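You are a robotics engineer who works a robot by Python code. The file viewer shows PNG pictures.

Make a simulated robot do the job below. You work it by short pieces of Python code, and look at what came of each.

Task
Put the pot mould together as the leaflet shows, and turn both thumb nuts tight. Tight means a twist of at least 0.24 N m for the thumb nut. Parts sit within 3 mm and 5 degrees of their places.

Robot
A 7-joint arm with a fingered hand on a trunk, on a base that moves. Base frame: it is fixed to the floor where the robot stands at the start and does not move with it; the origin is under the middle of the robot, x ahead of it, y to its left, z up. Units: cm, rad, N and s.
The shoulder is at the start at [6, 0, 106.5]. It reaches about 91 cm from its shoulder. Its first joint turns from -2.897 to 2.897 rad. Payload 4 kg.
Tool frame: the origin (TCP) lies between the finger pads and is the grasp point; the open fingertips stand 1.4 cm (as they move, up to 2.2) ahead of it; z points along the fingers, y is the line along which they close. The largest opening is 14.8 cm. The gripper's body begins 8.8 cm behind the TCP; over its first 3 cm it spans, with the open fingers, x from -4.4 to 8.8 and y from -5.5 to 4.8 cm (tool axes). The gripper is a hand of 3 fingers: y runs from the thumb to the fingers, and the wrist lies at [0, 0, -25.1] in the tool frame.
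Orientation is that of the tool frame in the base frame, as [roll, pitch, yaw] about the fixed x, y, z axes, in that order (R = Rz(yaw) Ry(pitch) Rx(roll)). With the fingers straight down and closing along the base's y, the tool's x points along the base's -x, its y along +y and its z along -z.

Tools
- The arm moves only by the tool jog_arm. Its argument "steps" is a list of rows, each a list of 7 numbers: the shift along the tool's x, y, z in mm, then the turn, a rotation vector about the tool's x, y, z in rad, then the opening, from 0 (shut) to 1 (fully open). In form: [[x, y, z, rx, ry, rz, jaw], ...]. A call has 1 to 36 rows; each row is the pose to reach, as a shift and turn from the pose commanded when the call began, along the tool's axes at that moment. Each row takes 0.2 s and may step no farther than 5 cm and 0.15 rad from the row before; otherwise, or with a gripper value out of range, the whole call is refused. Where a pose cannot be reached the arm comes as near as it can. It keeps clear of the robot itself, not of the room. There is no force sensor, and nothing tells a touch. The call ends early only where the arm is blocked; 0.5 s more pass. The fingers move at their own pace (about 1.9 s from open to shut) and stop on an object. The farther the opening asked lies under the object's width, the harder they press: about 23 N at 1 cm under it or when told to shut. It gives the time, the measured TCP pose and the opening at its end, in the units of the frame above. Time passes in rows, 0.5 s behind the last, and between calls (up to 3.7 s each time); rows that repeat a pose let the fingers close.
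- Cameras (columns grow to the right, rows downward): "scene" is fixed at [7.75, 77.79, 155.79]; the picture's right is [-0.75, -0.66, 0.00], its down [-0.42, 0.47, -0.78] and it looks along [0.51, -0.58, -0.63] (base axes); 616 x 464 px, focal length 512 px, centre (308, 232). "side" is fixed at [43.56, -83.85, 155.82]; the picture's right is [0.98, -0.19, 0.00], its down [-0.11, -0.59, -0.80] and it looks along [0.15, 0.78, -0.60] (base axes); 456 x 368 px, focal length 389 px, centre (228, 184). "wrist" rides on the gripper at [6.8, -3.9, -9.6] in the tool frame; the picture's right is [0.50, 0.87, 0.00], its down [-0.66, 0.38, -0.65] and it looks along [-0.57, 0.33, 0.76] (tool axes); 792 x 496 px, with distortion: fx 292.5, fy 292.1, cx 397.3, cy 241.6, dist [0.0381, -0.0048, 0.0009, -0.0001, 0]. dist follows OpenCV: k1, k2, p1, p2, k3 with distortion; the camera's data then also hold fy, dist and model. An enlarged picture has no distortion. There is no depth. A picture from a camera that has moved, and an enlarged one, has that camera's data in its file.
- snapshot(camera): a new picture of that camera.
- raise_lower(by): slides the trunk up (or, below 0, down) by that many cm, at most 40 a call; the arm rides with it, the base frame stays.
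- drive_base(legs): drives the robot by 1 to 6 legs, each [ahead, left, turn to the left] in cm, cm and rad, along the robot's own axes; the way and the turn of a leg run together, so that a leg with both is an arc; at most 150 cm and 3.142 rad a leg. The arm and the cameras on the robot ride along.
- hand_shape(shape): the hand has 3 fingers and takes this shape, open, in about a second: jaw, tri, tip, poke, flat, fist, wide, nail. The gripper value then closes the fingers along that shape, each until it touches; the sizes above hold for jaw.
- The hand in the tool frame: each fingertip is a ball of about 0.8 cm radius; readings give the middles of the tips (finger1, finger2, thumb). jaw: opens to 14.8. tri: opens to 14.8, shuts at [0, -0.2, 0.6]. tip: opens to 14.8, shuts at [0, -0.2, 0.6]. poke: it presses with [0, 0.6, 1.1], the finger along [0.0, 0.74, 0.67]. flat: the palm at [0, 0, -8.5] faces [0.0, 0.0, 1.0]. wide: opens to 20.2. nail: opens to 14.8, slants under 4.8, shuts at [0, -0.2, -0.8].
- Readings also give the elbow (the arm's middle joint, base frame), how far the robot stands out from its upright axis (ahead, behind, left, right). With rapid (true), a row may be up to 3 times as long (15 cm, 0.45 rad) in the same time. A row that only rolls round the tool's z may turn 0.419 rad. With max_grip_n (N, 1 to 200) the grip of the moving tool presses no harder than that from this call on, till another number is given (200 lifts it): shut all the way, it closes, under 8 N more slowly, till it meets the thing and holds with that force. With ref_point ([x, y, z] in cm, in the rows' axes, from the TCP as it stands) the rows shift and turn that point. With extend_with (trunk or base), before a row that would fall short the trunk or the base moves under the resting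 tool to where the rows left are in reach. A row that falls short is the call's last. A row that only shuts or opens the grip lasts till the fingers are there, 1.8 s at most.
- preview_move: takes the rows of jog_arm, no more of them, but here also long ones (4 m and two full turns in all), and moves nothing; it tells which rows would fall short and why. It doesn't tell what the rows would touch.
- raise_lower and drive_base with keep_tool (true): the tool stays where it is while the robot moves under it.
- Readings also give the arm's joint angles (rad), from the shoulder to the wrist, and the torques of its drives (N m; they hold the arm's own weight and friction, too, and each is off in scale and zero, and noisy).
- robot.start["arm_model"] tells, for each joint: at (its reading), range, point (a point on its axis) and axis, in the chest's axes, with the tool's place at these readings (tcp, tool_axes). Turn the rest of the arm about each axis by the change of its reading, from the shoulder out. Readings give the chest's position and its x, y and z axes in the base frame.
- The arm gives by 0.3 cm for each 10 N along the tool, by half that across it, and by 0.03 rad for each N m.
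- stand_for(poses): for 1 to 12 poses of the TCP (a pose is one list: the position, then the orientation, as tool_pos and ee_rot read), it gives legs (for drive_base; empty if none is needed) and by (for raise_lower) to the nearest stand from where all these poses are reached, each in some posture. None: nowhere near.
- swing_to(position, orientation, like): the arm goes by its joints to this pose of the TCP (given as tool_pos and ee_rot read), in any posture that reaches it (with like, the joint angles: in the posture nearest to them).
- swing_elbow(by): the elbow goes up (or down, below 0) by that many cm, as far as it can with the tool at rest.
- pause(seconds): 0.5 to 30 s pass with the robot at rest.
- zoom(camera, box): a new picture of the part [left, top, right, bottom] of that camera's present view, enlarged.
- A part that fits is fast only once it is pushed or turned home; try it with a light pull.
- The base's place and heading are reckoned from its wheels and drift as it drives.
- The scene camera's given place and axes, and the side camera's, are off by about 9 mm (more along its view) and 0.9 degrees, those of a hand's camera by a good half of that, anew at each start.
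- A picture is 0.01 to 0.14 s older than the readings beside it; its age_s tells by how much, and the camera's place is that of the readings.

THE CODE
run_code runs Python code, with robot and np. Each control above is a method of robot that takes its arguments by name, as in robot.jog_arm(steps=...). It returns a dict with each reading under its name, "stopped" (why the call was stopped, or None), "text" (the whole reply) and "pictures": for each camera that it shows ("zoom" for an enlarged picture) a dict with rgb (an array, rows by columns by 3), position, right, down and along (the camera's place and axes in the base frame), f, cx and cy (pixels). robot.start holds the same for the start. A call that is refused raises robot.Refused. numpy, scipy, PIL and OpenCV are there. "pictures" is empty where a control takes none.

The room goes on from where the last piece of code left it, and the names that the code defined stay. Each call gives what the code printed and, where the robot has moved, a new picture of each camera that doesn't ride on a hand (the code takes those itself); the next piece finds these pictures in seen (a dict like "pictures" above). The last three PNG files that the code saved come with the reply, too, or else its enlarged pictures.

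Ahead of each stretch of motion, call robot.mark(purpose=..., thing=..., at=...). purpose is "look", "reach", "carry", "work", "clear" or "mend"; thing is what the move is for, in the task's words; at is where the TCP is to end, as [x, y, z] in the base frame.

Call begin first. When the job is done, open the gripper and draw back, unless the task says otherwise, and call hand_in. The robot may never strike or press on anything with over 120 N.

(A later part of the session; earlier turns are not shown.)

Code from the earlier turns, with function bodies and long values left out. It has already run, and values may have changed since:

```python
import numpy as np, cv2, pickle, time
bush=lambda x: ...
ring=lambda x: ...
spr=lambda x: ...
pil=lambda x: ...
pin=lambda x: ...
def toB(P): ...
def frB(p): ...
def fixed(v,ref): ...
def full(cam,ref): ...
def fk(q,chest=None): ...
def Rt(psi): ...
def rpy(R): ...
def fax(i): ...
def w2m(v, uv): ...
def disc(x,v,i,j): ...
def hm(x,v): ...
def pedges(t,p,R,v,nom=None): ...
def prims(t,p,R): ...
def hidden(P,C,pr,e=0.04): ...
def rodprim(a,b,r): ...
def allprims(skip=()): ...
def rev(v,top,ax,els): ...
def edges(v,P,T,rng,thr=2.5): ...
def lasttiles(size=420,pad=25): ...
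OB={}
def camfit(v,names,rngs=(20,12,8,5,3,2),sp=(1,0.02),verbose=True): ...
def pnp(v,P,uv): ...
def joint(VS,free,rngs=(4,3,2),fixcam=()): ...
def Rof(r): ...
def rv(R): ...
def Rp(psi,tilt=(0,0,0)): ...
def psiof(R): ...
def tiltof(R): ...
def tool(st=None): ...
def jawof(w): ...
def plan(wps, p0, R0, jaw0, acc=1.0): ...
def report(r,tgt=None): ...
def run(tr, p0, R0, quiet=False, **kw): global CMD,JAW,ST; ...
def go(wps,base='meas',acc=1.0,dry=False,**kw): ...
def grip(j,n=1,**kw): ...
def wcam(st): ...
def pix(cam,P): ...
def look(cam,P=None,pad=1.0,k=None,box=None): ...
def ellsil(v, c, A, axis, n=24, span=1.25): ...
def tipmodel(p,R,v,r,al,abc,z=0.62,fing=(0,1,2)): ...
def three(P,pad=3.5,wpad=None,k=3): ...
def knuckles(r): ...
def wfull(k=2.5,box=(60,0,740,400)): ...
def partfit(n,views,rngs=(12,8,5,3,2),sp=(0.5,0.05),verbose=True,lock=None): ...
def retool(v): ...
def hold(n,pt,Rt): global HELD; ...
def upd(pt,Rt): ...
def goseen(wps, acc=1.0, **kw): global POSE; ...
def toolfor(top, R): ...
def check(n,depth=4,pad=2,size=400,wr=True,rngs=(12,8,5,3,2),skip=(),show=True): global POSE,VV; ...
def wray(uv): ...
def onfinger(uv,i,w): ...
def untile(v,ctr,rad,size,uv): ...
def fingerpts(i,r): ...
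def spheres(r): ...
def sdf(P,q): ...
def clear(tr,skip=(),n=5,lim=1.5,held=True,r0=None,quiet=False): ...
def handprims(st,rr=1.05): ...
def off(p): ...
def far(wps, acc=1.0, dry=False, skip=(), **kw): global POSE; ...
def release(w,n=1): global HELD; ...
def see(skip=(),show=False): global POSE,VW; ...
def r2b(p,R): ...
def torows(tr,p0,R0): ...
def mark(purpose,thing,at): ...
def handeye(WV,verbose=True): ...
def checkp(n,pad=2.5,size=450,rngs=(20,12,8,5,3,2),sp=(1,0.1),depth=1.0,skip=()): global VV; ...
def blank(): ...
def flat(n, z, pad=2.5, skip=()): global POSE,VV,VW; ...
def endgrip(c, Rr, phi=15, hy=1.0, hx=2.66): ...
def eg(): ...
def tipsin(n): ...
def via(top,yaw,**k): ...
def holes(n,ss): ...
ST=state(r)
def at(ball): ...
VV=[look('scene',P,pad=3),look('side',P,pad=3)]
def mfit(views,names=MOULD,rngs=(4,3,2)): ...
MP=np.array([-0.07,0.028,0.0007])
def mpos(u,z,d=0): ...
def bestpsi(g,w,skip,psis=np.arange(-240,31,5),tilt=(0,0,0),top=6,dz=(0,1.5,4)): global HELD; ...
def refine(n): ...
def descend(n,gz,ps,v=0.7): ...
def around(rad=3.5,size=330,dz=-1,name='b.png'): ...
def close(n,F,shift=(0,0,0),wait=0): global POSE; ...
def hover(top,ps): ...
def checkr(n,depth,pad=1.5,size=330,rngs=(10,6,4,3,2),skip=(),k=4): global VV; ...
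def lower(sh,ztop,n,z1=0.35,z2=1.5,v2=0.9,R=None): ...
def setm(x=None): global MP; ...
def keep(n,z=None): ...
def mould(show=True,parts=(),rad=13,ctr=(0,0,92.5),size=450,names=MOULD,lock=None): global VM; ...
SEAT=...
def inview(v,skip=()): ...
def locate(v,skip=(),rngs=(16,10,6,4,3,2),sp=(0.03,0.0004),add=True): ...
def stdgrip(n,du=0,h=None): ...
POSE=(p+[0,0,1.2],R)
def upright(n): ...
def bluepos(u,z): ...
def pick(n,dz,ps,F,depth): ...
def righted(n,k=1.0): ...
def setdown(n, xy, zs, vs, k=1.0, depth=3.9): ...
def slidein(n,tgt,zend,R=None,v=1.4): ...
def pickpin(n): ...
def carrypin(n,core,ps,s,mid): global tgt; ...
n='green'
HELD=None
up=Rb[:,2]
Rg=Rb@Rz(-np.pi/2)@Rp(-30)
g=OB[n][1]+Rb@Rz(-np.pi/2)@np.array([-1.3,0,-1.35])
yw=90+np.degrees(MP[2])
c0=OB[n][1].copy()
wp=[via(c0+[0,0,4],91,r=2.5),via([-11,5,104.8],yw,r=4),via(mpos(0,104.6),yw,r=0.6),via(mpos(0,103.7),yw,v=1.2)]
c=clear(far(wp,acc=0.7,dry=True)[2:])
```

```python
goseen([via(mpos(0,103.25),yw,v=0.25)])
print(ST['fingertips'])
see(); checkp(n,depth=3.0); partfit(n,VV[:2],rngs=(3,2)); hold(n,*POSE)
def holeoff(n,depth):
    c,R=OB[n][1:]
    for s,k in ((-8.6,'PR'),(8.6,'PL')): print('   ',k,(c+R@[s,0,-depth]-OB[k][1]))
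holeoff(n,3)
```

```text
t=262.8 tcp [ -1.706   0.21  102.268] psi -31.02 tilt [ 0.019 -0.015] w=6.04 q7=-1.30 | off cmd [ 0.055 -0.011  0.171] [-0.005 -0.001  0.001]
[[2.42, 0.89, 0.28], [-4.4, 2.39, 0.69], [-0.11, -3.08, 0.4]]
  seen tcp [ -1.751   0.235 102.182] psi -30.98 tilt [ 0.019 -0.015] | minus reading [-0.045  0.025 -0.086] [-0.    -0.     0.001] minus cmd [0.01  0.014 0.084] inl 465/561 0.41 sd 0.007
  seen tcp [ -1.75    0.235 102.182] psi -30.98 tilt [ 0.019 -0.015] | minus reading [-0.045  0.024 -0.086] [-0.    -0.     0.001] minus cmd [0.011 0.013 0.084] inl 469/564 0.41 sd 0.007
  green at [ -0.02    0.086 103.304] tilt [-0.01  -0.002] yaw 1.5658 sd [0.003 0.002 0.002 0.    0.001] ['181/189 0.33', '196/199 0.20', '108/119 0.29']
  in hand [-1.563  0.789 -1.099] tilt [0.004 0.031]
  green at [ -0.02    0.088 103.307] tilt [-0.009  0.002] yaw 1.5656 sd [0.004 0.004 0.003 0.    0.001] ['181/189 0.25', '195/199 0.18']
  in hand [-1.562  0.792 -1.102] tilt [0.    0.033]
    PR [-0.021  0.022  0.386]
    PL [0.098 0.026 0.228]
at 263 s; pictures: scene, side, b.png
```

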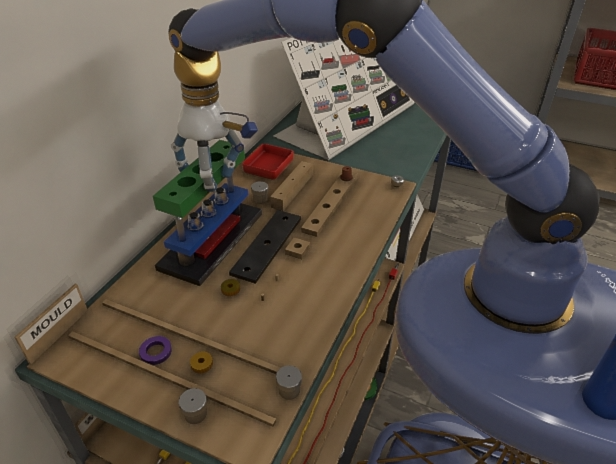

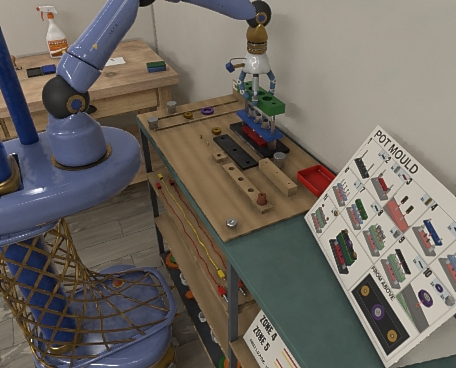

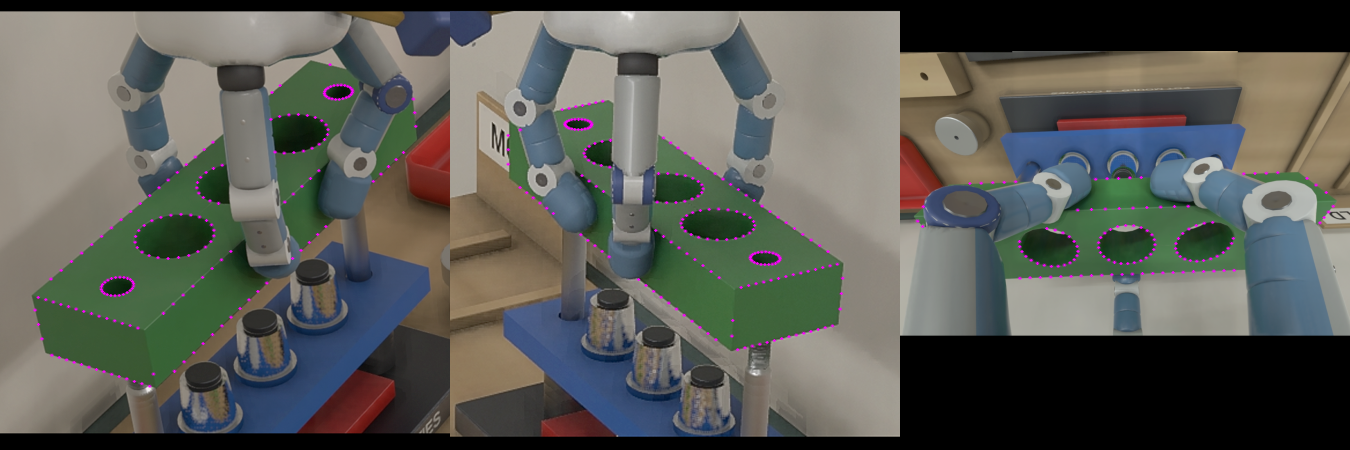

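```python
goseen([via(mpos(0,103.0),yw,v=0.3,r=0.1),via(mpos(0,101.35),yw,v=0.6)])
print(ST['fingertips'])
see(); checkp(n,depth=3.0); partfit(n,VV[:2],rngs=(3,2)); hold(n,*POSE); holeoff(n,3)
```

```text
t=264.3 tcp [ -1.622   0.06  100.138] psi -30.62 tilt [ 0.029 -0.011] w=6.03 q7=-1.33 | off cmd [ 0.183 -0.117 -0.001] [-0.004  0.004  0.001]
[[2.42, 0.89, 0.28], [-4.27, 2.48, 0.75], [-0.11, -3.08, 0.4]]
  seen tcp [ -1.674   0.127 100.189] psi -30.55 tilt [ 0.03  -0.012] | minus reading [-0.052  0.067  0.051] [ 0.    -0.     0.001] minus cmd [ 0.131 -0.05   0.05 ] inl 322/424 0.48 sd 0.008
  seen tcp [ -1.674   0.125 100.19 ] psi -30.55 tilt [ 0.03  -0.012] | minus reading [-0.052  0.065  0.052] [ 0.    -0.     0.001] minus cmd [ 0.131 -0.052  0.051] inl 332/443 0.48 sd 0.008
  green at [  0.027  -0.02  101.334] tilt [0.002 0.002] yaw 1.5768 sd [0.003 0.003 0.003 0.    0.001] ['184/185 0.29', '191/194 0.18', '83/113 0.56']
  in hand [-1.533  0.775 -1.127] tilt [0.002 0.031]
  green at [  0.027  -0.031 101.335] tilt [0.001 0.003] yaw 1.5761 sd [0.004 0.004 0.003 0.    0.001] ['184/186 0.21', '193/196 0.17']
  in hand [-1.539  0.766 -1.129] tilt [0.001 0.032]
    PR [ 0.111 -0.065 -1.678]
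    PL [ 0.052 -0.061 -1.652]
at 264 s; pictures: scene, side, b.png
```

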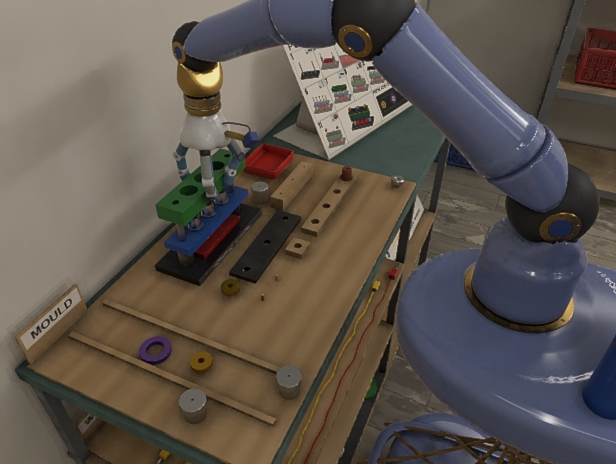

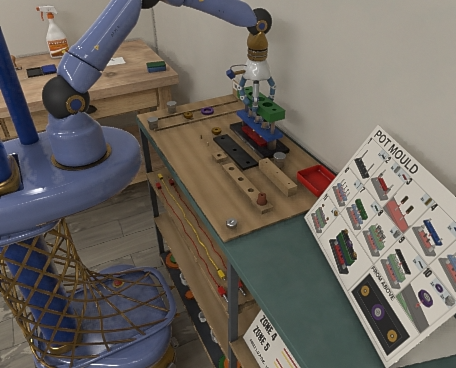

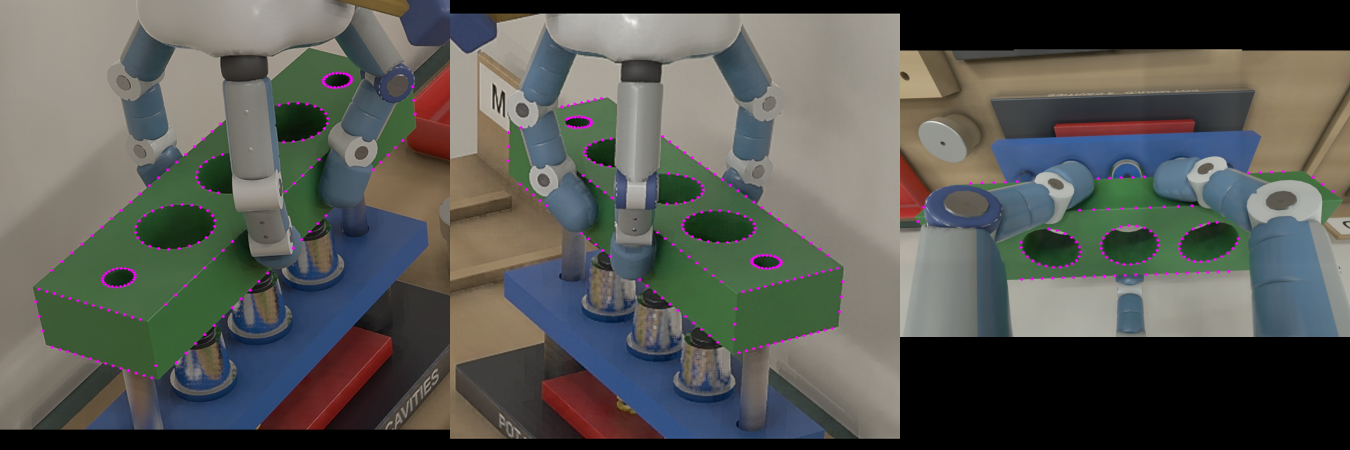

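```python
goseen([via(mpos(0,101.05,-0.02),yw,v=0.3,r=0.1),via(mpos(0,100.0,-0.02),yw,v=0.5,r=0.1),via(mpos(0,96.7,-0.05),yw,v=1.0)])
print(ST['fingertips'])
see(); checkp(n,depth=3.0); partfit(n,VV[:2],rngs=(3,2)); hold(n,*POSE); holeoff(n,3)
```

```text
t=266.4 tcp [-1.891  0.342 95.473] psi -30.73 tilt [ 0.029 -0.011] w=6.02 q7=-1.35 | off cmd [ 0.034  0.077 -0.025] [-0.002  0.007  0.002]
[[2.42, 0.89, 0.28], [-4.27, 2.48, 0.75], [-0.11, -3.08, 0.4]]
  seen tcp [-1.862  0.247 95.388] psi -30.71 tilt [ 0.029 -0.012] | minus reading [ 0.029 -0.095 -0.085] [-0.    -0.001  0.   ] minus cmd [ 0.062 -0.017 -0.11 ] inl 206/318 0.62 sd 0.009
  seen tcp [-1.861  0.248 95.388] psi -30.71 tilt [ 0.029 -0.012] | minus reading [ 0.029 -0.094 -0.086] [-0.    -0.001  0.   ] minus cmd [ 0.063 -0.017 -0.111] inl 208/317 0.61 sd 0.009
  green at [-0.146  0.119 96.511] tilt [0.001 0.001] yaw 1.5740 sd [0.003 0.003 0.003 0.    0.001] ['154/165 0.22', '166/167 0.19', '91/111 0.43']
  in hand [-1.536  0.8   -1.106] tilt [0.002 0.031]
  green at [-0.16   0.117 96.515] tilt [ 0.001 -0.001] yaw 1.5732 sd [0.004 0.005 0.003 0.    0.002] ['155/165 0.23', '167/168 0.17']
  in hand [-1.525  0.792 -1.109] tilt [0.004 0.03 ]
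    PR [-0.089  0.082 -6.496]
    PL [-0.1    0.086 -6.475]
at 266 s; pictures: scene, side, b.png
```

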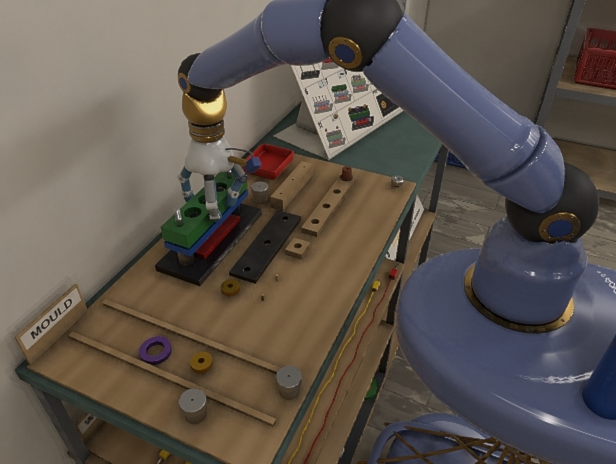

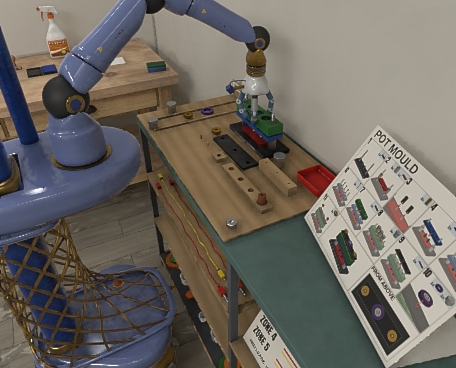

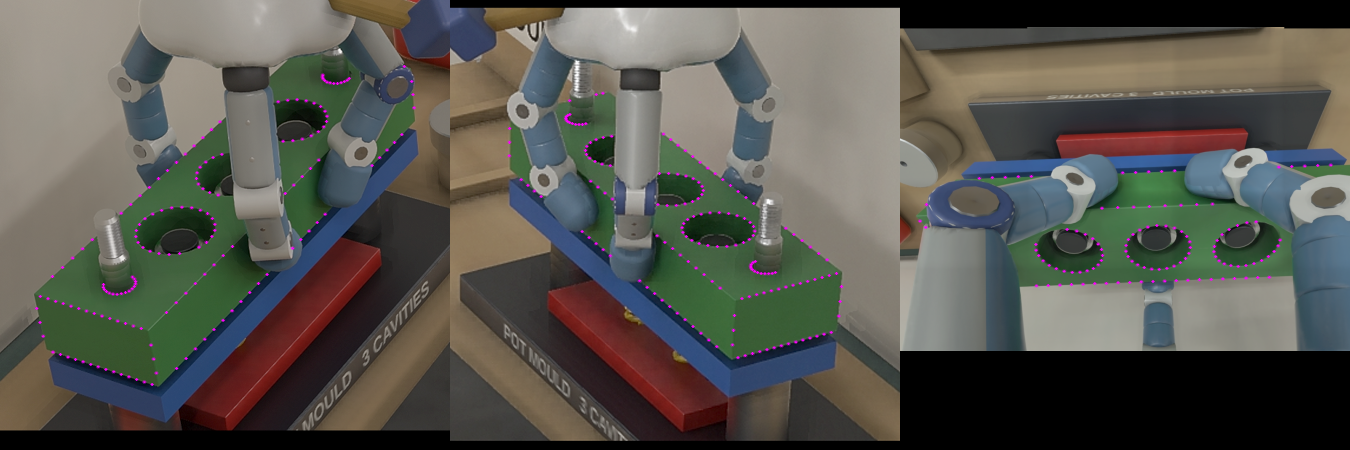

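```python
goseen([via(mpos(0.01,95.9,-0.05),yw,v=0.3)])
print(ST['fingertips'])
see(); checkp(n,depth=3.0); partfit(n,VV[:2],rngs=(3,2)); hold(n,*POSE); holeoff(n,3)
```

```text
t=267.5 tcp [-1.998  0.068 95.039] psi -30.73 tilt [ 0.029 -0.011] w=5.96 q7=-1.35 | off cmd [-0.123 -0.128  0.155] [-0.001  0.007  0.003]
[[2.42, 0.89, 0.28], [-4.32, 2.6, 0.76], [-0.11, -3.08, 0.4]]
  seen tcp [-1.813  0.027 94.914] psi -30.72 tilt [ 0.03  -0.013] | minus reading [ 0.186 -0.041 -0.126] [ 0.    -0.001  0.   ] minus cmd [ 0.063 -0.169  0.029] inl 259/368 0.61 sd 0.006
  seen tcp [-1.833  0.069 94.956] psi -30.72 tilt [ 0.029 -0.013] | minus reading [ 0.166  0.002 -0.083] [ 0.    -0.001  0.   ] minus cmd [ 0.043 -0.126  0.071] inl 198/307 0.63 sd 0.009
  green at [-0.108  0.035 96.066] tilt [-0.001  0.   ] yaw 1.5804 sd [0.004 0.003 0.003 0.    0.001] ['153/167 0.31', '161/169 0.28', '81/109 0.61']
  in hand [-1.496  0.887 -1.089] tilt [0.005 0.033]
  green at [-0.126  0.038 96.065] tilt [-0.001 -0.001] yaw 1.5799 sd [0.004 0.005 0.004 0.    0.002] ['158/167 0.22', '162/169 0.23']
  in hand [-1.478  0.88  -1.088] tilt [0.005 0.032]
    PR [ 0.003 -0.002 -6.929]
    PL [-0.123  0.001 -6.94 ]
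at 267 s; pictures: scene, side, b.png
```

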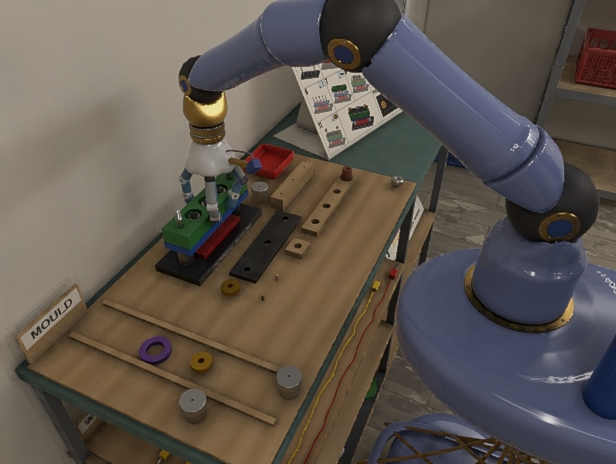

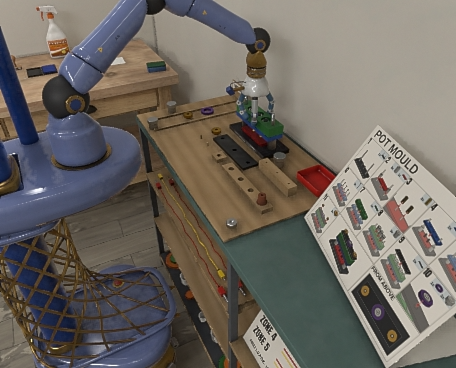

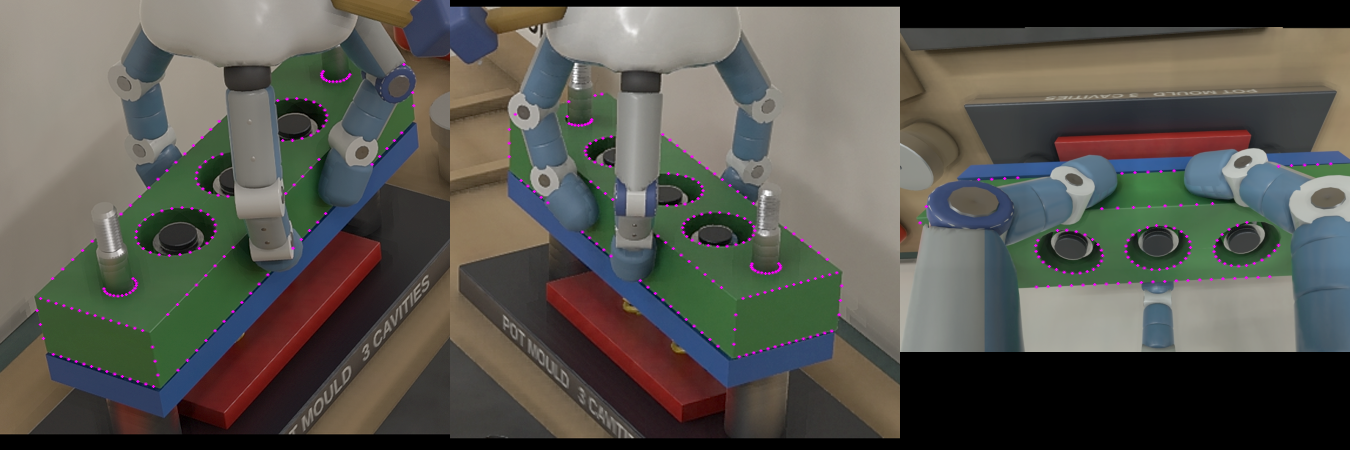

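```python
p0=POSE[0].copy()
mark('clear','green block',p0+[0,0,3])
release(9.2)
SEAT['green']=(0,95.97); SEAT['blue']=(0,92.97)
keep('green',95.97); setm()
for e in ['iA','iB','iC']:
    print(e); bestpsi(OB[e][1]+[0,0,0.2],5.2,[e],psis=np.arange(-180,1,10))
blank()
```

```text
t=269.6 tcp [-2.036  0.12  94.969] psi -30.62 tilt [ 0.032 -0.015] w=9.41 q7=-1.35 | off cmd [-0.161 -0.075  0.084] [0.001 0.003 0.005]
   tips [[4.64, 2.57, 0.52], [-4.7, 2.73, 0.62], [0.05, -5.42, 0.63]]
iA
-30:0.86 -20:0.78
iB
-170:1.82 -160:1.99 -150:2.07 -140:1.94 -130:1.90 -120:1.91 -110:1.90 -100:1.85 -90:1.80 -50:1.82 -40:1.99 -30:2.09 -20:1.96 -10:1.92 0:1.93
iC
-180:1.99 -170:1.83 -160:1.77 -150:1.77 -140:1.77 -130:1.77 -120:1.77 -110:1.77 -100:1.77 -90:1.77 -80:1.77 -70:1.83 -60:1.99 -50:1.88 -40:1.82 -30:1.81 -20:1.81 -10:1.81 0:1.81
at 270 s; pictures: scene, side, b.png
```

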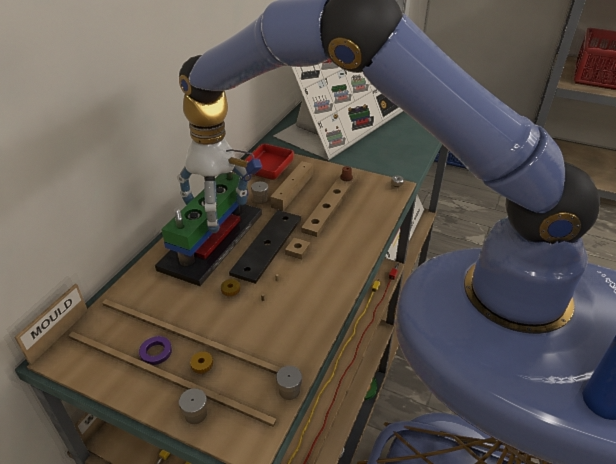

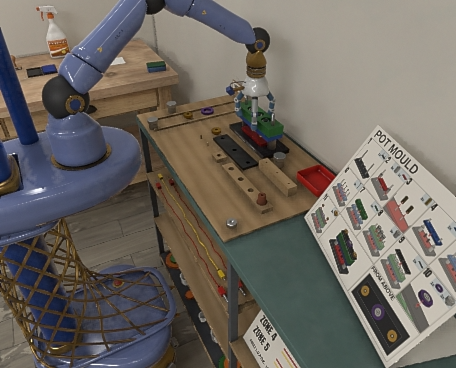

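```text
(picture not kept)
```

```python
n='iA'; g=OB[n][1]+[0,0,0.2]
wp=[dict(p=p0+[0,0,2.8],v=3,r=0.8),dict(p=p0+[0,0,8.3],R=Rp(-30),jaw=jawof(7.5),r=2),dict(p=g+[-0.3,0,13.2],jaw=jawof(5.2),r=3),dict(p=g+[0,0,2.0],v=4)]
c=clear(far(wp,dry=True)[2:]); assert c>0.5
mark('reach','insert',g)
far(wp)
see(); refine(n)
mould(parts=['green'],rad=12)
```

```text
clear (15 rows): ['green -0.03 f1.0@0', 'iA 1.41 f2.0@14', 'blue 1.49 f0.0@14']
  clear (13 rows): ['green 1.15 k0@12', 'iA 1.41 f2.0@12', 'blue 1.49 f0.0@12']
  clear (15 rows): ['green -0.03 f1.0@0', 'iA 1.41 f2.0@14', 'blue 1.49 f0.0@14']
t=272.8 tcp [ -2.098 -16.86   91.846] psi -30.10 tilt [-0.004  0.002] w=5.15 q7=-1.62 | off cmd [ 0.015 -0.155  0.017] [-0.004  0.003 -0.001]
  seen tcp [ -2.005 -16.837  91.95 ] psi -30.00 tilt [-0.004  0.002] | minus reading [0.093 0.022 0.103] [-0.001 -0.     0.002] minus cmd [ 0.107 -0.133  0.121] inl 178/278 0.69 sd 0.006
  iA by hand camera [-0.016  0.012  0.   ] [0.004 0.004] 81
  fit [-0.102  0.066  0.003] sd [0.003 0.004 0.   ]  inl ['134/427 0.36', '86/427 0.23']
  green at [-0.118  0.022 95.992] tilt [ 0.    -0.002] yaw 1.5806 sd [0.004 0.004 0.004 0.    0.001] ['225/232 0.26', '151/161 0.26']
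    off its seat [-0.016 -0.043  0.022]
at 273 s; pictures: scene, side, b.png
```

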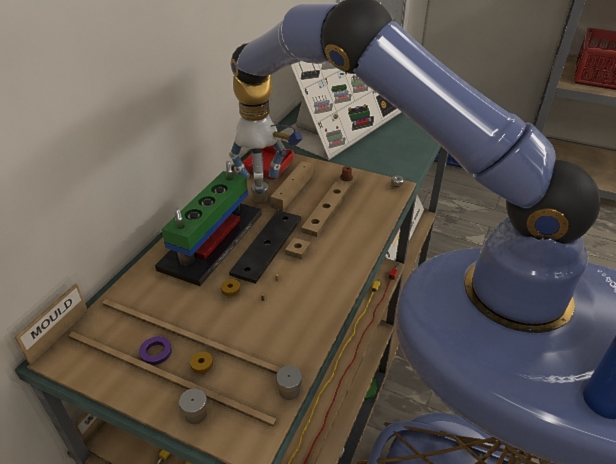

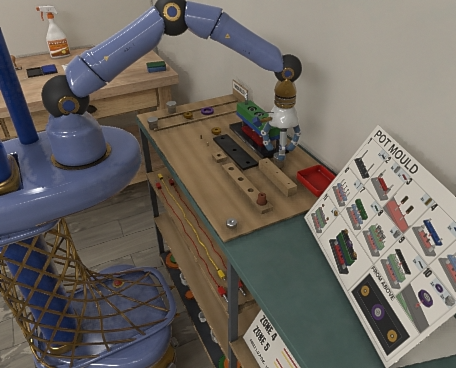

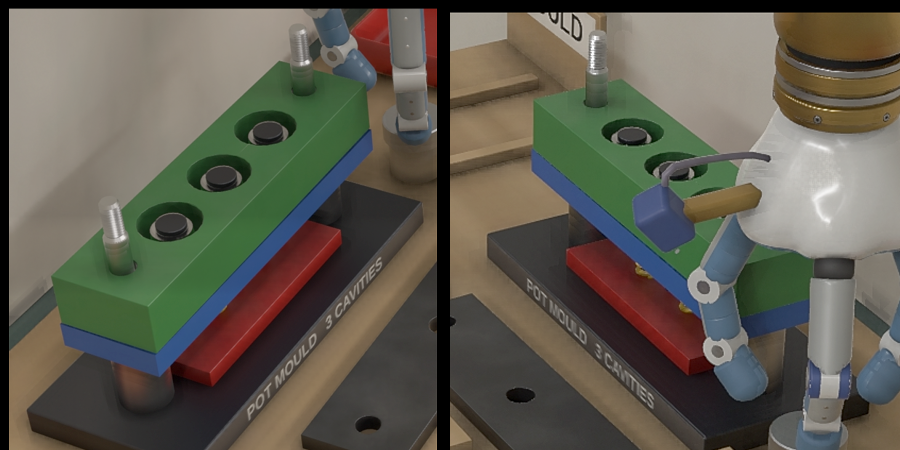

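```python
def greenpos(u,z):
    c,R=OB['green'][1:]; a=np.arctan2(R[1,0],R[0,0]); return np.r_[c[0]+u*np.cos(a),c[1]+u*np.sin(a),z]
pick(n,0.15,-30,10,3.8)
p0=POSE[0].copy()
ph,Rh=hover(greenpos(-4.555,95.99+3.8+0.55),-60)
wp=[dict(p=p0+[0,0,2],v=2.0,r=0.5),dict(p=p0+[-0.8,0,15.0],r=2.5),dict(p=ph+[-0.5,0,4.6],R=Rh,r=2.5),dict(p=ph,v=2.5)]
c=clear(far(wp,dry=True)[2:]); print(c)
```

```text
t=274.0 tcp [ -2.211 -16.588  89.706] psi -30.10 tilt [ 0.007 -0.003] w=5.15 q7=-1.64 | off cmd [-0.052 -0.009 -0.033] [ 0.003 -0.001 -0.001]
  seen tcp [ -2.101 -16.617  89.853] psi -30.07 tilt [ 0.007 -0.003] | minus reading [ 0.11  -0.028  0.147] [-0.    -0.     0.001] minus cmd [ 0.058 -0.038  0.114] inl 220/255 0.43 sd 0.005
  miss [-0.045  0.105 -0.006]
t=275.5 tcp [ -2.03  -16.764  89.746] psi -30.10 tilt [ 0.007 -0.003] w=3.34 q7=-1.64 | off cmd [ 0.084 -0.081  0.008] [ 0.003 -0.001 -0.001]
   tips [[2.14, 1.34, 0.43], [-2.21, 1.23, 0.59], [-0.05, -2.24, 0.63]]
  seen tcp [ -2.049 -16.734  89.818] psi -30.08 tilt [ 0.008 -0.003] | minus reading [-0.019  0.03   0.072] [0. 0. 0.] minus cmd [ 0.065 -0.051  0.079] inl 95/122 0.24 sd 0.008
  iA at [ -2.026 -16.593  89.754] tilt [-0.004 -0.01 ]  sd [0.007 0.006 0.008 0.002 0.002] ['33/52 0.75', '19/38 1.02', '55/61 0.38']
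  in hand [0.051 0.133 0.065] tilt [0.011 0.006]
  bottom [ -1.989 -16.606  85.954]
  in hand [0.051 0.133 0.065] tilt [0.001 0.008]
  clear (14 rows): ['green 0.56 held@13', 'board 0.83 held@0', 'e2 0.97 held@13', 'c2 0.99 held@13', 'PR 0.99 held@8']
  clear (12 rows): ['green 0.56 held@11', 'e2 0.97 held@11', 'c2 0.99 held@11', 'PR 0.99 held@6']
0.5571528063821347
at 275 s; pictures: scene, side, b.png
```

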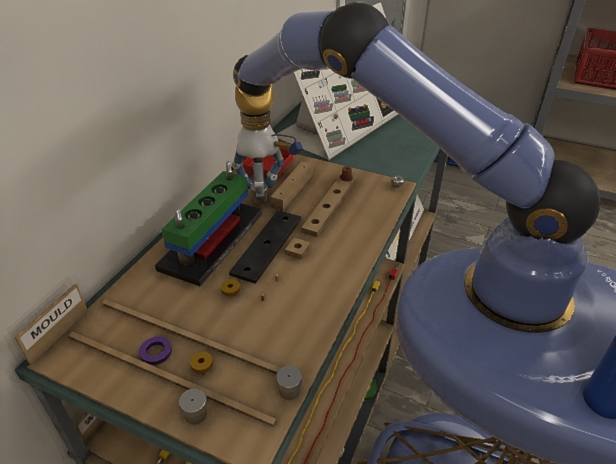

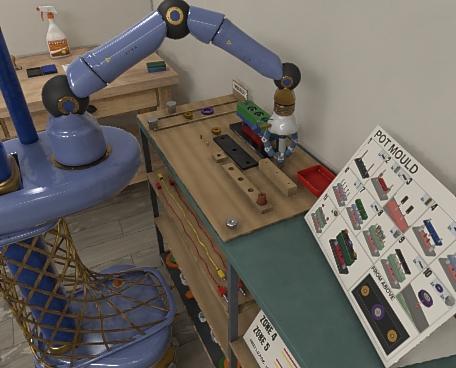

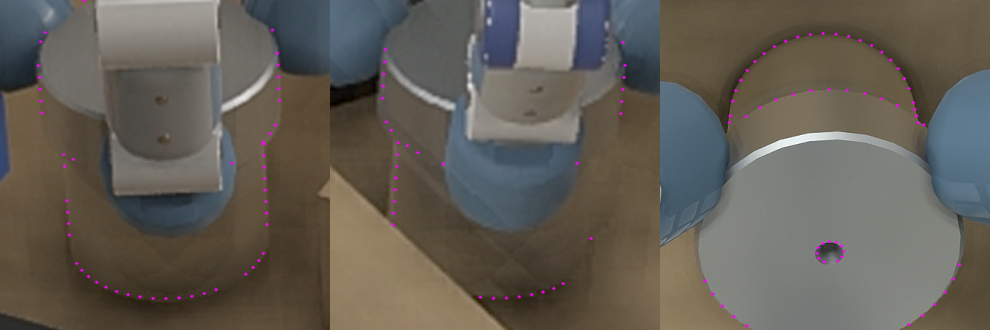

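```python
mark('carry','insert',hover(greenpos(-4.555,97.2),-60)[0])
far(wp)
print(ST['fingertips'])
b=checkr(n,3.8)
print(greenpos(-4.555,0)-b, greenpos(-4.555,0)-OB[n][1])
```

```text
clear (14 rows): ['green 0.56 held@13', 'board 0.83 held@0', 'e2 0.97 held@13', 'c2 0.99 held@13', 'PR 0.99 held@8']
t=278.8 tcp [ -0.231  -4.59  100.291] psi -59.95 tilt [-0.001 -0.003] w=3.28 q7=-0.91 | off cmd [-0.006  0.008 -0.011] [-0.001 -0.002  0.002]
[[2.09, 1.33, 0.57], [-2.26, 1.12, 0.54], [-0.05, -2.22, 0.64]]
  seen tcp [ -0.213  -4.669 100.332] psi -59.75 tilt [-0.001 -0.003] | minus reading [ 0.017 -0.079  0.042] [-0.    -0.001  0.004] minus cmd [ 0.012 -0.071  0.03 ] inl 340/403 0.37 sd 0.006
  iA at [ -0.108  -4.586 100.256] tilt [-0.005 -0.015]  sd [0.006 0.005 0.005 0.002 0.002] ['56/67 0.46', '54/59 0.37', '58/62 0.37']
  in hand [0.019 0.133 0.076] tilt [ 0.009 -0.008]
  bottom [-0.05  -4.606 96.457]
[ -0.023   0.074 -96.457] [   0.035    0.054 -100.256]
at 279 s; pictures: scene, side, b.png
```

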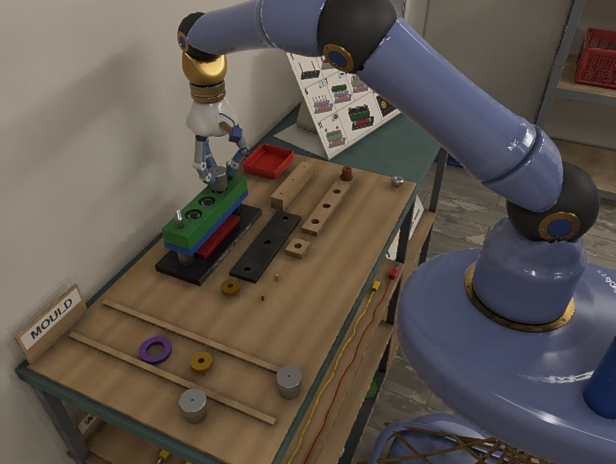

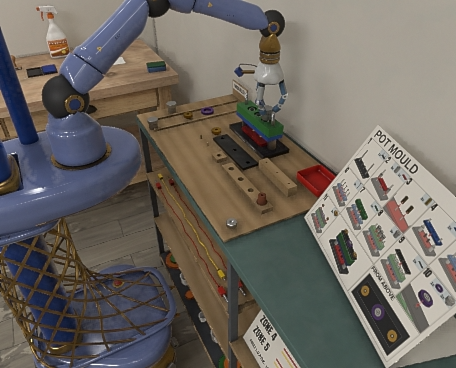

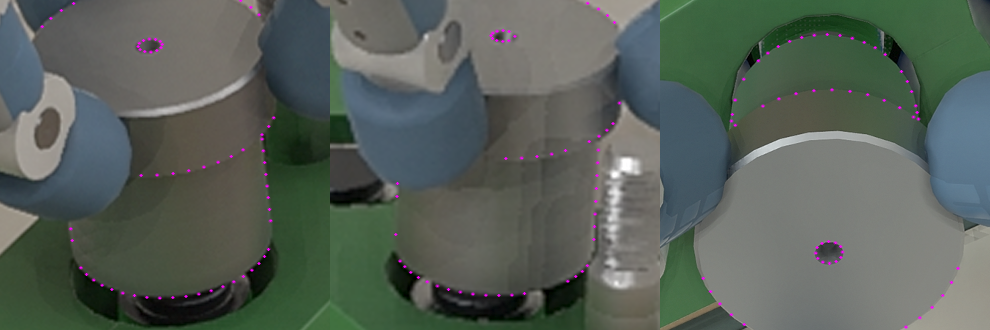

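```python
setdown(n,greenpos(-4.555,0),[100.0,99.0,97.25],[0.3,0.45,0.7],k=0.5,depth=3.8)
print(ST['fingertips'])
b=checkr(n,1.2,pad=2.5)
```

```text
t=280.6 tcp [-0.269 -4.613 97.514] psi -59.95 tilt [0.004 0.011] w=3.25 q7=-0.92 | off cmd [-0.042 -0.083  0.218] [0.001 0.003 0.002]
[[2.16, 1.3, 0.52], [-2.09, 1.27, 0.54], [-0.05, -2.22, 0.64]]
  seen tcp [-0.22  -4.557 97.469] psi -59.74 tilt [0.003 0.01 ] | minus reading [ 0.048  0.055 -0.045] [-0.001 -0.     0.004] minus cmd [ 0.006 -0.027  0.172] inl 322/394 0.45 sd 0.005
  iA at [-0.121 -4.441 97.381] tilt [-0.007 -0.004]  sd [0.007 0.005 0.007 0.005 0.005] ['35/38 0.27', '29/31 0.31', '38/41 0.43']
  in hand [0.049 0.145 0.087] tilt [ 0.016 -0.007]
  bottom [-0.116 -4.45  96.181]
at 281 s; pictures: scene, side, b.png
```

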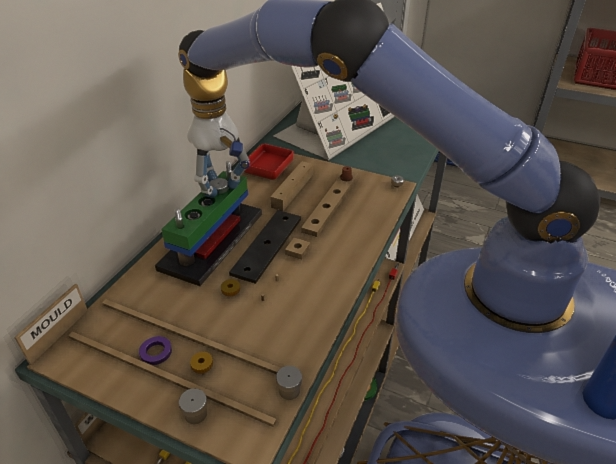

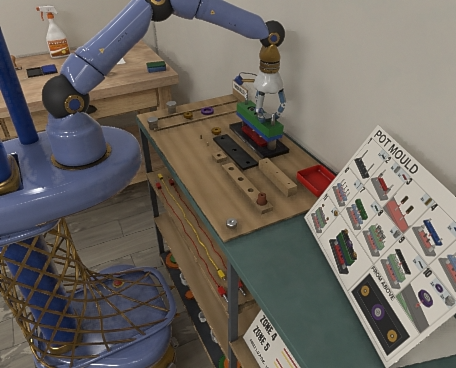

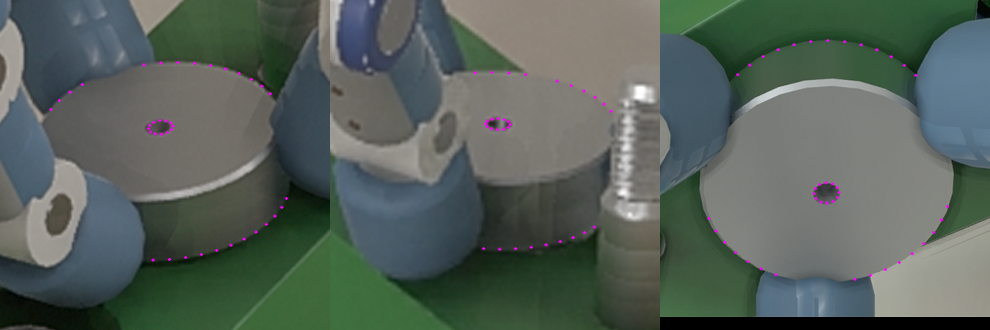

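```python
p0=POSE[0].copy()
mark('clear','insert',p0+[0,0,2])
release(4.8)
SEAT.update(iA=(-4.555,97.19),iB=(4.555,97.19),iC=(0,97.19)); keep('iA',97.19); setm()
n='iB'; g=OB[n][1]+[0,0,0.15]
wp=[dict(p=p0+[0,0,1.7],v=3,r=0.7),dict(p=np.array([-7,-0.5,100.5]),R=Rp(-65),jaw=jawof(5.2),r=4),dict(p=g+[0,0,5],R=Rp(-110),r=2),dict(p=g+[0,0,2.1],v=4)]
c=clear(far(wp,dry=True)[2:]); assert c>0.5
mark('reach','insert',g)
far(wp)
see(); refine(n)
mould(parts=['iA'],lock=[3,4],rad=12)
```

```text
t=281.8 tcp [-0.247 -4.608 97.494] psi -59.95 tilt [0.004 0.011] w=4.65 q7=-0.91 | off cmd [-0.02  -0.078  0.198] [0.001 0.003 0.002]
   tips [[2.62, 1.63, 0.6], [-2.72, 1.59, 0.57], [0.0, -3.18, 0.61]]
  clear (17 rows): ['iA 0.50 f0.0@0', 'green 0.83 f1.0@0', 'e1 0.99 f0.0@0', 'c1 1.23 f0.0@0', 'iB 1.45 f2.0@16']
  clear (15 rows): ['iA 1.14 f1.0@0', 'iB 1.45 f2.0@14']
  clear (17 rows): ['iA 0.50 f0.0@0', 'green 0.83 f1.0@0', 'e1 0.99 f0.0@0', 'c1 1.23 f0.0@0', 'iB 1.45 f2.0@16']
t=285.4 tcp [-29.653  25.009  91.908] psi -109.97 tilt [-0.002 -0.002] w=5.05 q7=0.46 | off cmd [-0.016 -0.067  0.313] [-0.002 -0.001  0.001]
  seen tcp [-29.472  25.055  91.8  ] psi -110.01 tilt [-0.003 -0.002] | minus reading [ 0.181  0.046 -0.108] [-0.     0.    -0.001] minus cmd [ 0.165 -0.021  0.205] inl 230/298 0.55 sd 0.006
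  iB by hand camera [-0.01  -0.002  0.   ] [0.004 0.005] 72
  fit [-0.1    0.07   0.003] sd [0.003 0.004 0.   ]  inl ['121/427 0.31', '124/427 0.39']
  iA at [-0.111 -4.425 97.216] tilt [-0. -0.]  sd [0.008 0.008 0.007 0.    0.   ] ['53/61 0.53', '41/47 0.45']
    off its seat [-0.026  0.06   0.026]
at 285 s; pictures: scene, side, b.png
```

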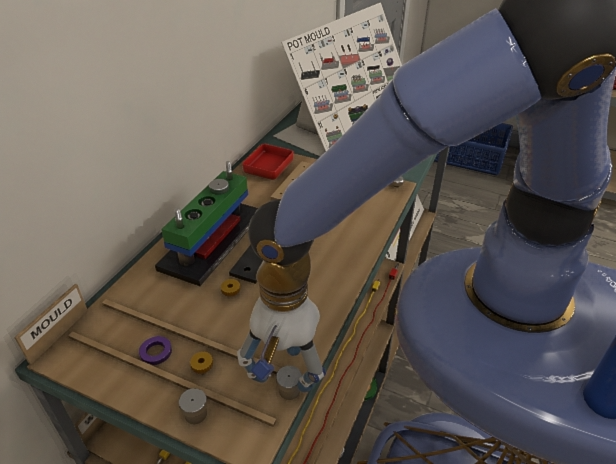

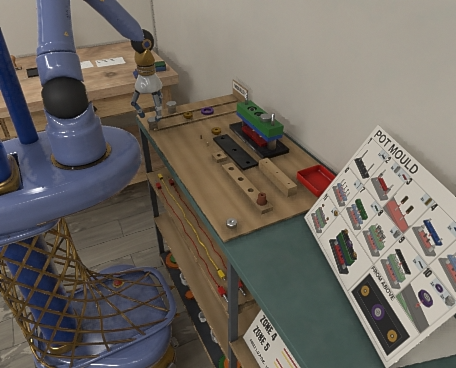

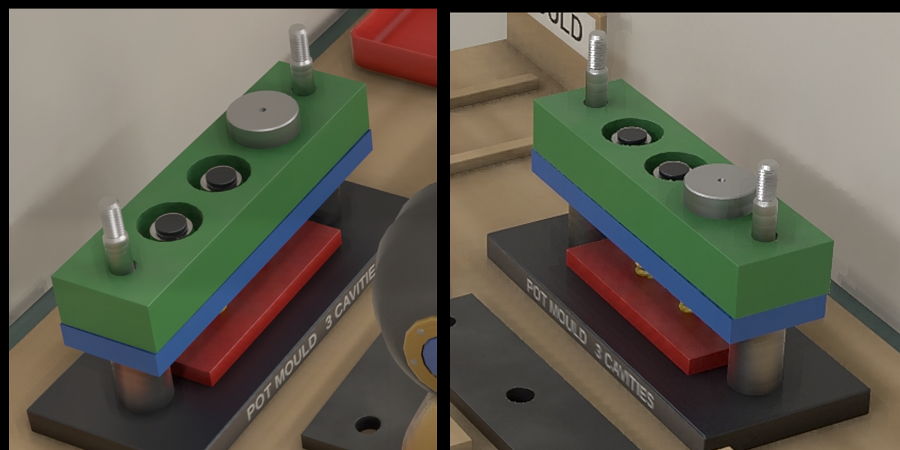

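```python
pick(n,0.17,-110,10,3.8)
p0=POSE[0].copy()
ph,Rh=hover(greenpos(4.555,95.99+3.8+0.55),-120)
wp=[dict(p=p0+[0,0,2],v=2.0,r=0.5),dict(p=p0+[1.5,-1.5,7],r=3),dict(p=ph+[-7,-0.5,2.5],R=Rh,r=4),dict(p=ph+[0,0,1.4],r=0.9),dict(p=ph,v=1.8)]
c=clear(far(wp,dry=True)[2:]); assert c>0.4 and np.abs(HELD[1][:2]).max()<0.25
mark('carry','insert',hover(greenpos(4.555,97.2),-120)[0])
far(wp)
print(ST['fingertips'])
b=checkr(n,3.8)
print(greenpos(4.555,0)-b, greenpos(4.555,0)-OB[n][1])
```

```text
t=286.8 tcp [-29.964  24.947  89.768] psi -110.14 tilt [0.002 0.002] w=5.05 q7=0.41 | off cmd [-0.001 -0.08   0.094] [-0.     0.001 -0.002]
  seen tcp [-29.839  25.027  89.707] psi -110.11 tilt [0.004 0.002] | minus reading [ 0.125  0.079 -0.061] [ 0.001 -0.     0.001] minus cmd [ 0.123 -0.     0.033] inl 172/204 0.47 sd 0.007
  miss [-0.044  0.026 -0.171]
t=288.3 tcp [-29.988  24.975  89.758] psi -110.14 tilt [0.004 0.001] w=3.16 q7=0.41 | off cmd [-0.025 -0.052  0.084] [ 0.002  0.    -0.002]
   tips [[2.14, 1.31, 0.63], [-2.17, 1.31, 0.6], [-0.01, -2.26, 0.66]]
  seen tcp [-29.863  25.062  89.705] psi -110.11 tilt [0.005 0.002] | minus reading [ 0.125  0.087 -0.052] [0.001 0.    0.001] minus cmd [0.099 0.035 0.032] inl 112/143 0.56 sd 0.014
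  iB at [-29.898  25.028  89.705] tilt [-0.015 -0.035]  sd [0.006 0.007 0.008 0.002 0.002] ['27/41 0.43', '35/53 0.70', '29/50 0.71']
  in hand [-0.044 -0.021  0.   ] tilt [ 0.006 -0.041]
  bottom [-29.767  24.971  85.908]
  in hand [-0.044 -0.021  0.   ] tilt [ 0.004 -0.003]
  clear (17 rows): ['rail1 0.18 held@0', 'green 0.56 held@16', 'board 0.76 held@0', 'e3 0.99 held@16', 'c3 1.01 held@16']
  clear (15 rows): ['green 0.56 held@14', 'e3 0.99 held@14', 'c3 1.01 held@14']
  clear (17 rows): ['rail1 0.18 held@0', 'green 0.56 held@16', 'board 0.76 held@0', 'e3 0.99 held@16', 'c3 1.01 held@16']
t=292.0 tcp [ -0.189   4.807 100.549] psi -119.94 tilt [ 0.    -0.001] w=3.23 q7=0.22 | off cmd [-0.014  0.145  0.196] [-0.    -0.     0.002]
[[2.21, 1.17, 0.61], [-2.15, 1.29, 0.51], [-0.01, -2.26, 0.66]]
  seen tcp [ -0.118   4.637 100.449] psi -119.88 tilt [-0.002 -0.002] | minus reading [ 0.071 -0.171 -0.1  ] [-0.002 -0.001  0.001] minus cmd [ 0.058 -0.025  0.096] inl 465/636 0.55 sd 0.009
  iB at [ -0.056   4.667 100.537] tilt [-0.028 -0.01 ]  sd [0.004 0.005 0.005 0.002 0.002] ['48/59 0.37', '57/63 0.27', '58/62 0.37']
  in hand [ 0.057  0.039 -0.088] tilt [ 0.018 -0.02 ]
  bottom [-0.016  4.56  96.739]
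[ -0.146   0.022 -96.739] [  -0.107   -0.086 -100.537]
at 292 s; pictures: scene, side, b.png
```

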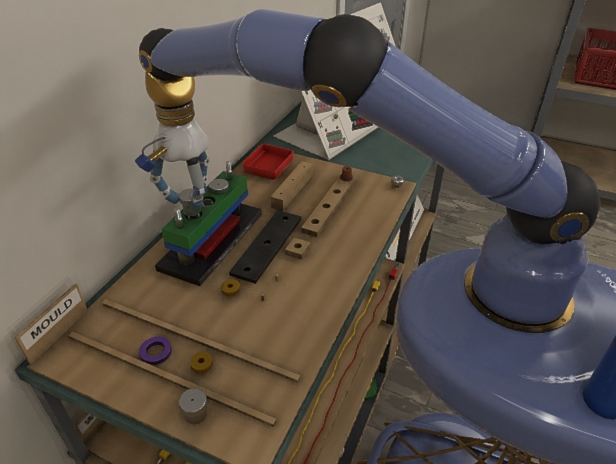

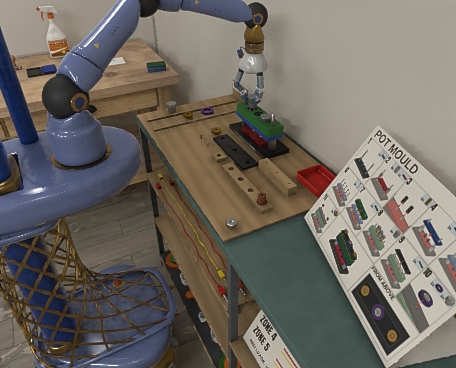

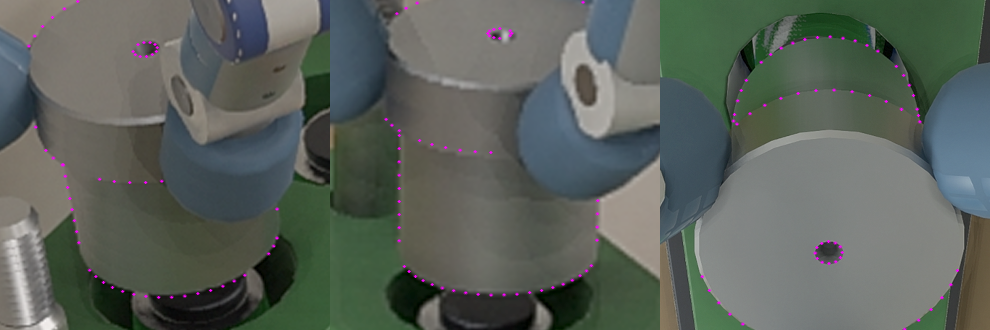

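```python
setdown(n,greenpos(4.555,0),[100.1,99.0,97.45],[0.3,0.45,0.7],k=0.7,depth=3.8)
print(ST['fingertips'])
b=checkr(n,1.2,pad=2.5)
```

```text
t=294.1 tcp [-0.171  4.612 97.359] psi -120.00 tilt [0.016 0.007] w=3.23 q7=0.19 | off cmd [ 0.129 -0.007  0.093] [-0.004 -0.     0.001]
[[2.1, 1.31, 0.66], [-2.06, 1.22, 0.45], [-0.01, -2.26, 0.66]]
  seen tcp [-0.163  4.582 97.324] psi -119.88 tilt [0.013 0.005] | minus reading [ 0.008 -0.03  -0.035] [-0.003 -0.001  0.002] minus cmd [ 0.137 -0.036  0.058] inl 437/596 0.52 sd 0.006
  iB at [-0.103  4.568 97.417] tilt [-0.002 -0.01 ]  sd [0.005 0.006 0.006 0.004 0.005] ['31/35 0.23', '33/35 0.35', '40/40 0.29']
  in hand [ 0.018  0.057 -0.093] tilt [ 0.005 -0.021]
  bottom [-0.091  4.566 96.217]
at 294 s; pictures: scene, side, b.png
```

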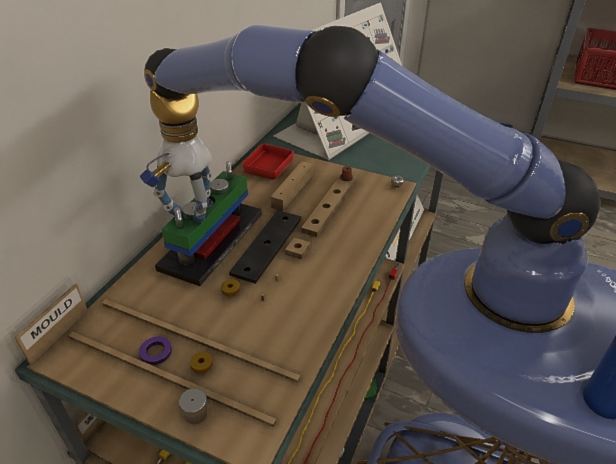

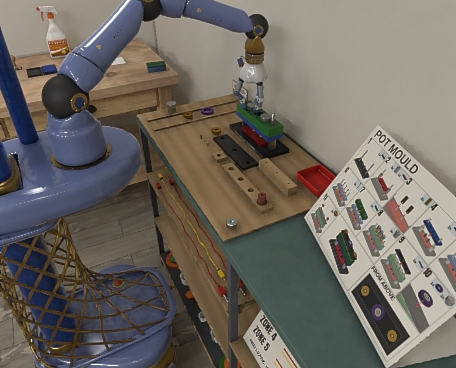

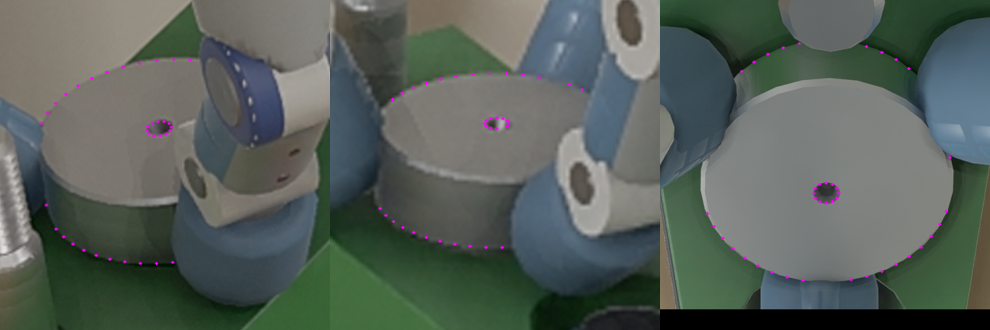

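```python
p0=POSE[0].copy()
mark('clear','insert',p0+[0,0,2])
release(4.8)
keep('iB',97.2); setm()
n='iC'; g=OB[n][1]+[0,0,0.27]
wp=[dict(p=p0+[0,0,1.8],v=3,r=0.7),dict(p=p0+[-1.5,0,6.0],jaw=jawof(5.2),r=2),dict(p=g+[0.5,-1,7],R=Rp(-90),r=3),dict(p=g+[0,0,2.0],v=4)]
c=clear(far(wp,dry=True)[2:]); assert c>0.5
mark('reach','insert',g)
far(wp)
see(); refine(n)
mould(parts=['iA','iB'],lock=[3,4],rad=12)
```

```text
t=295.2 tcp [-0.183  4.605 97.399] psi -120.00 tilt [0.016 0.007] w=4.70 q7=0.19 | off cmd [ 0.116 -0.014  0.133] [-0.004 -0.     0.001]
   tips [[2.79, 1.58, 0.68], [-2.8, 1.56, 0.62], [-0.04, -3.18, 0.56]]
  clear (17 rows): ['iB 0.50 f0.0@0', 'green 0.64 f1.0@0', 'e1 0.76 f1.0@0', 'c1 0.99 f1.0@0', 'PL 1.29 f0.0@4']
  clear (15 rows): ['PL 1.29 f0.0@2', 'iC 1.47 f2.0@14']
  clear (17 rows): ['iB 0.50 f0.0@0', 'green 0.64 f1.0@0', 'e1 0.76 f1.0@0', 'c1 0.99 f1.0@0', 'PL 1.29 f0.0@4']
t=299.0 tcp [-19.105  34.058  92.153] psi -90.20 tilt [0.001 0.002] w=5.33 q7=0.27 | off cmd [-0.008 -0.143 -0.012] [ 0.     0.002 -0.003]
  seen tcp [-18.802  34.158  92.208] psi -90.23 tilt [0.002 0.001] | minus reading [0.303 0.101 0.055] [ 0.001 -0.001 -0.   ] minus cmd [ 0.294 -0.042  0.043] inl 438/466 0.23 sd 0.01
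  iC by hand camera [-0.009 -0.003 -0.   ] [0.003 0.004] 77
  fit [-0.101  0.072  0.004] sd [0.003 0.007 0.   ]  inl ['52/427 0.27', '122/427 0.38']
  iA at [-0.318 -4.752 97.408] tilt [ 0. -0.]  sd [0.024 0.031 0.019 0.    0.   ] ['3/6 0.73', '44/50 0.37']
    off its seat [-0.234 -0.269  0.218]
  iB at [-0.4    4.097 97.477] tilt [ 0. -0.]  sd [0.17  0.291 0.163 0.    0.   ] ['0/0 -1.00', '51/58 0.26']
    off its seat [-0.282 -0.53   0.287]
at 299 s; pictures: scene, side, b.png
```

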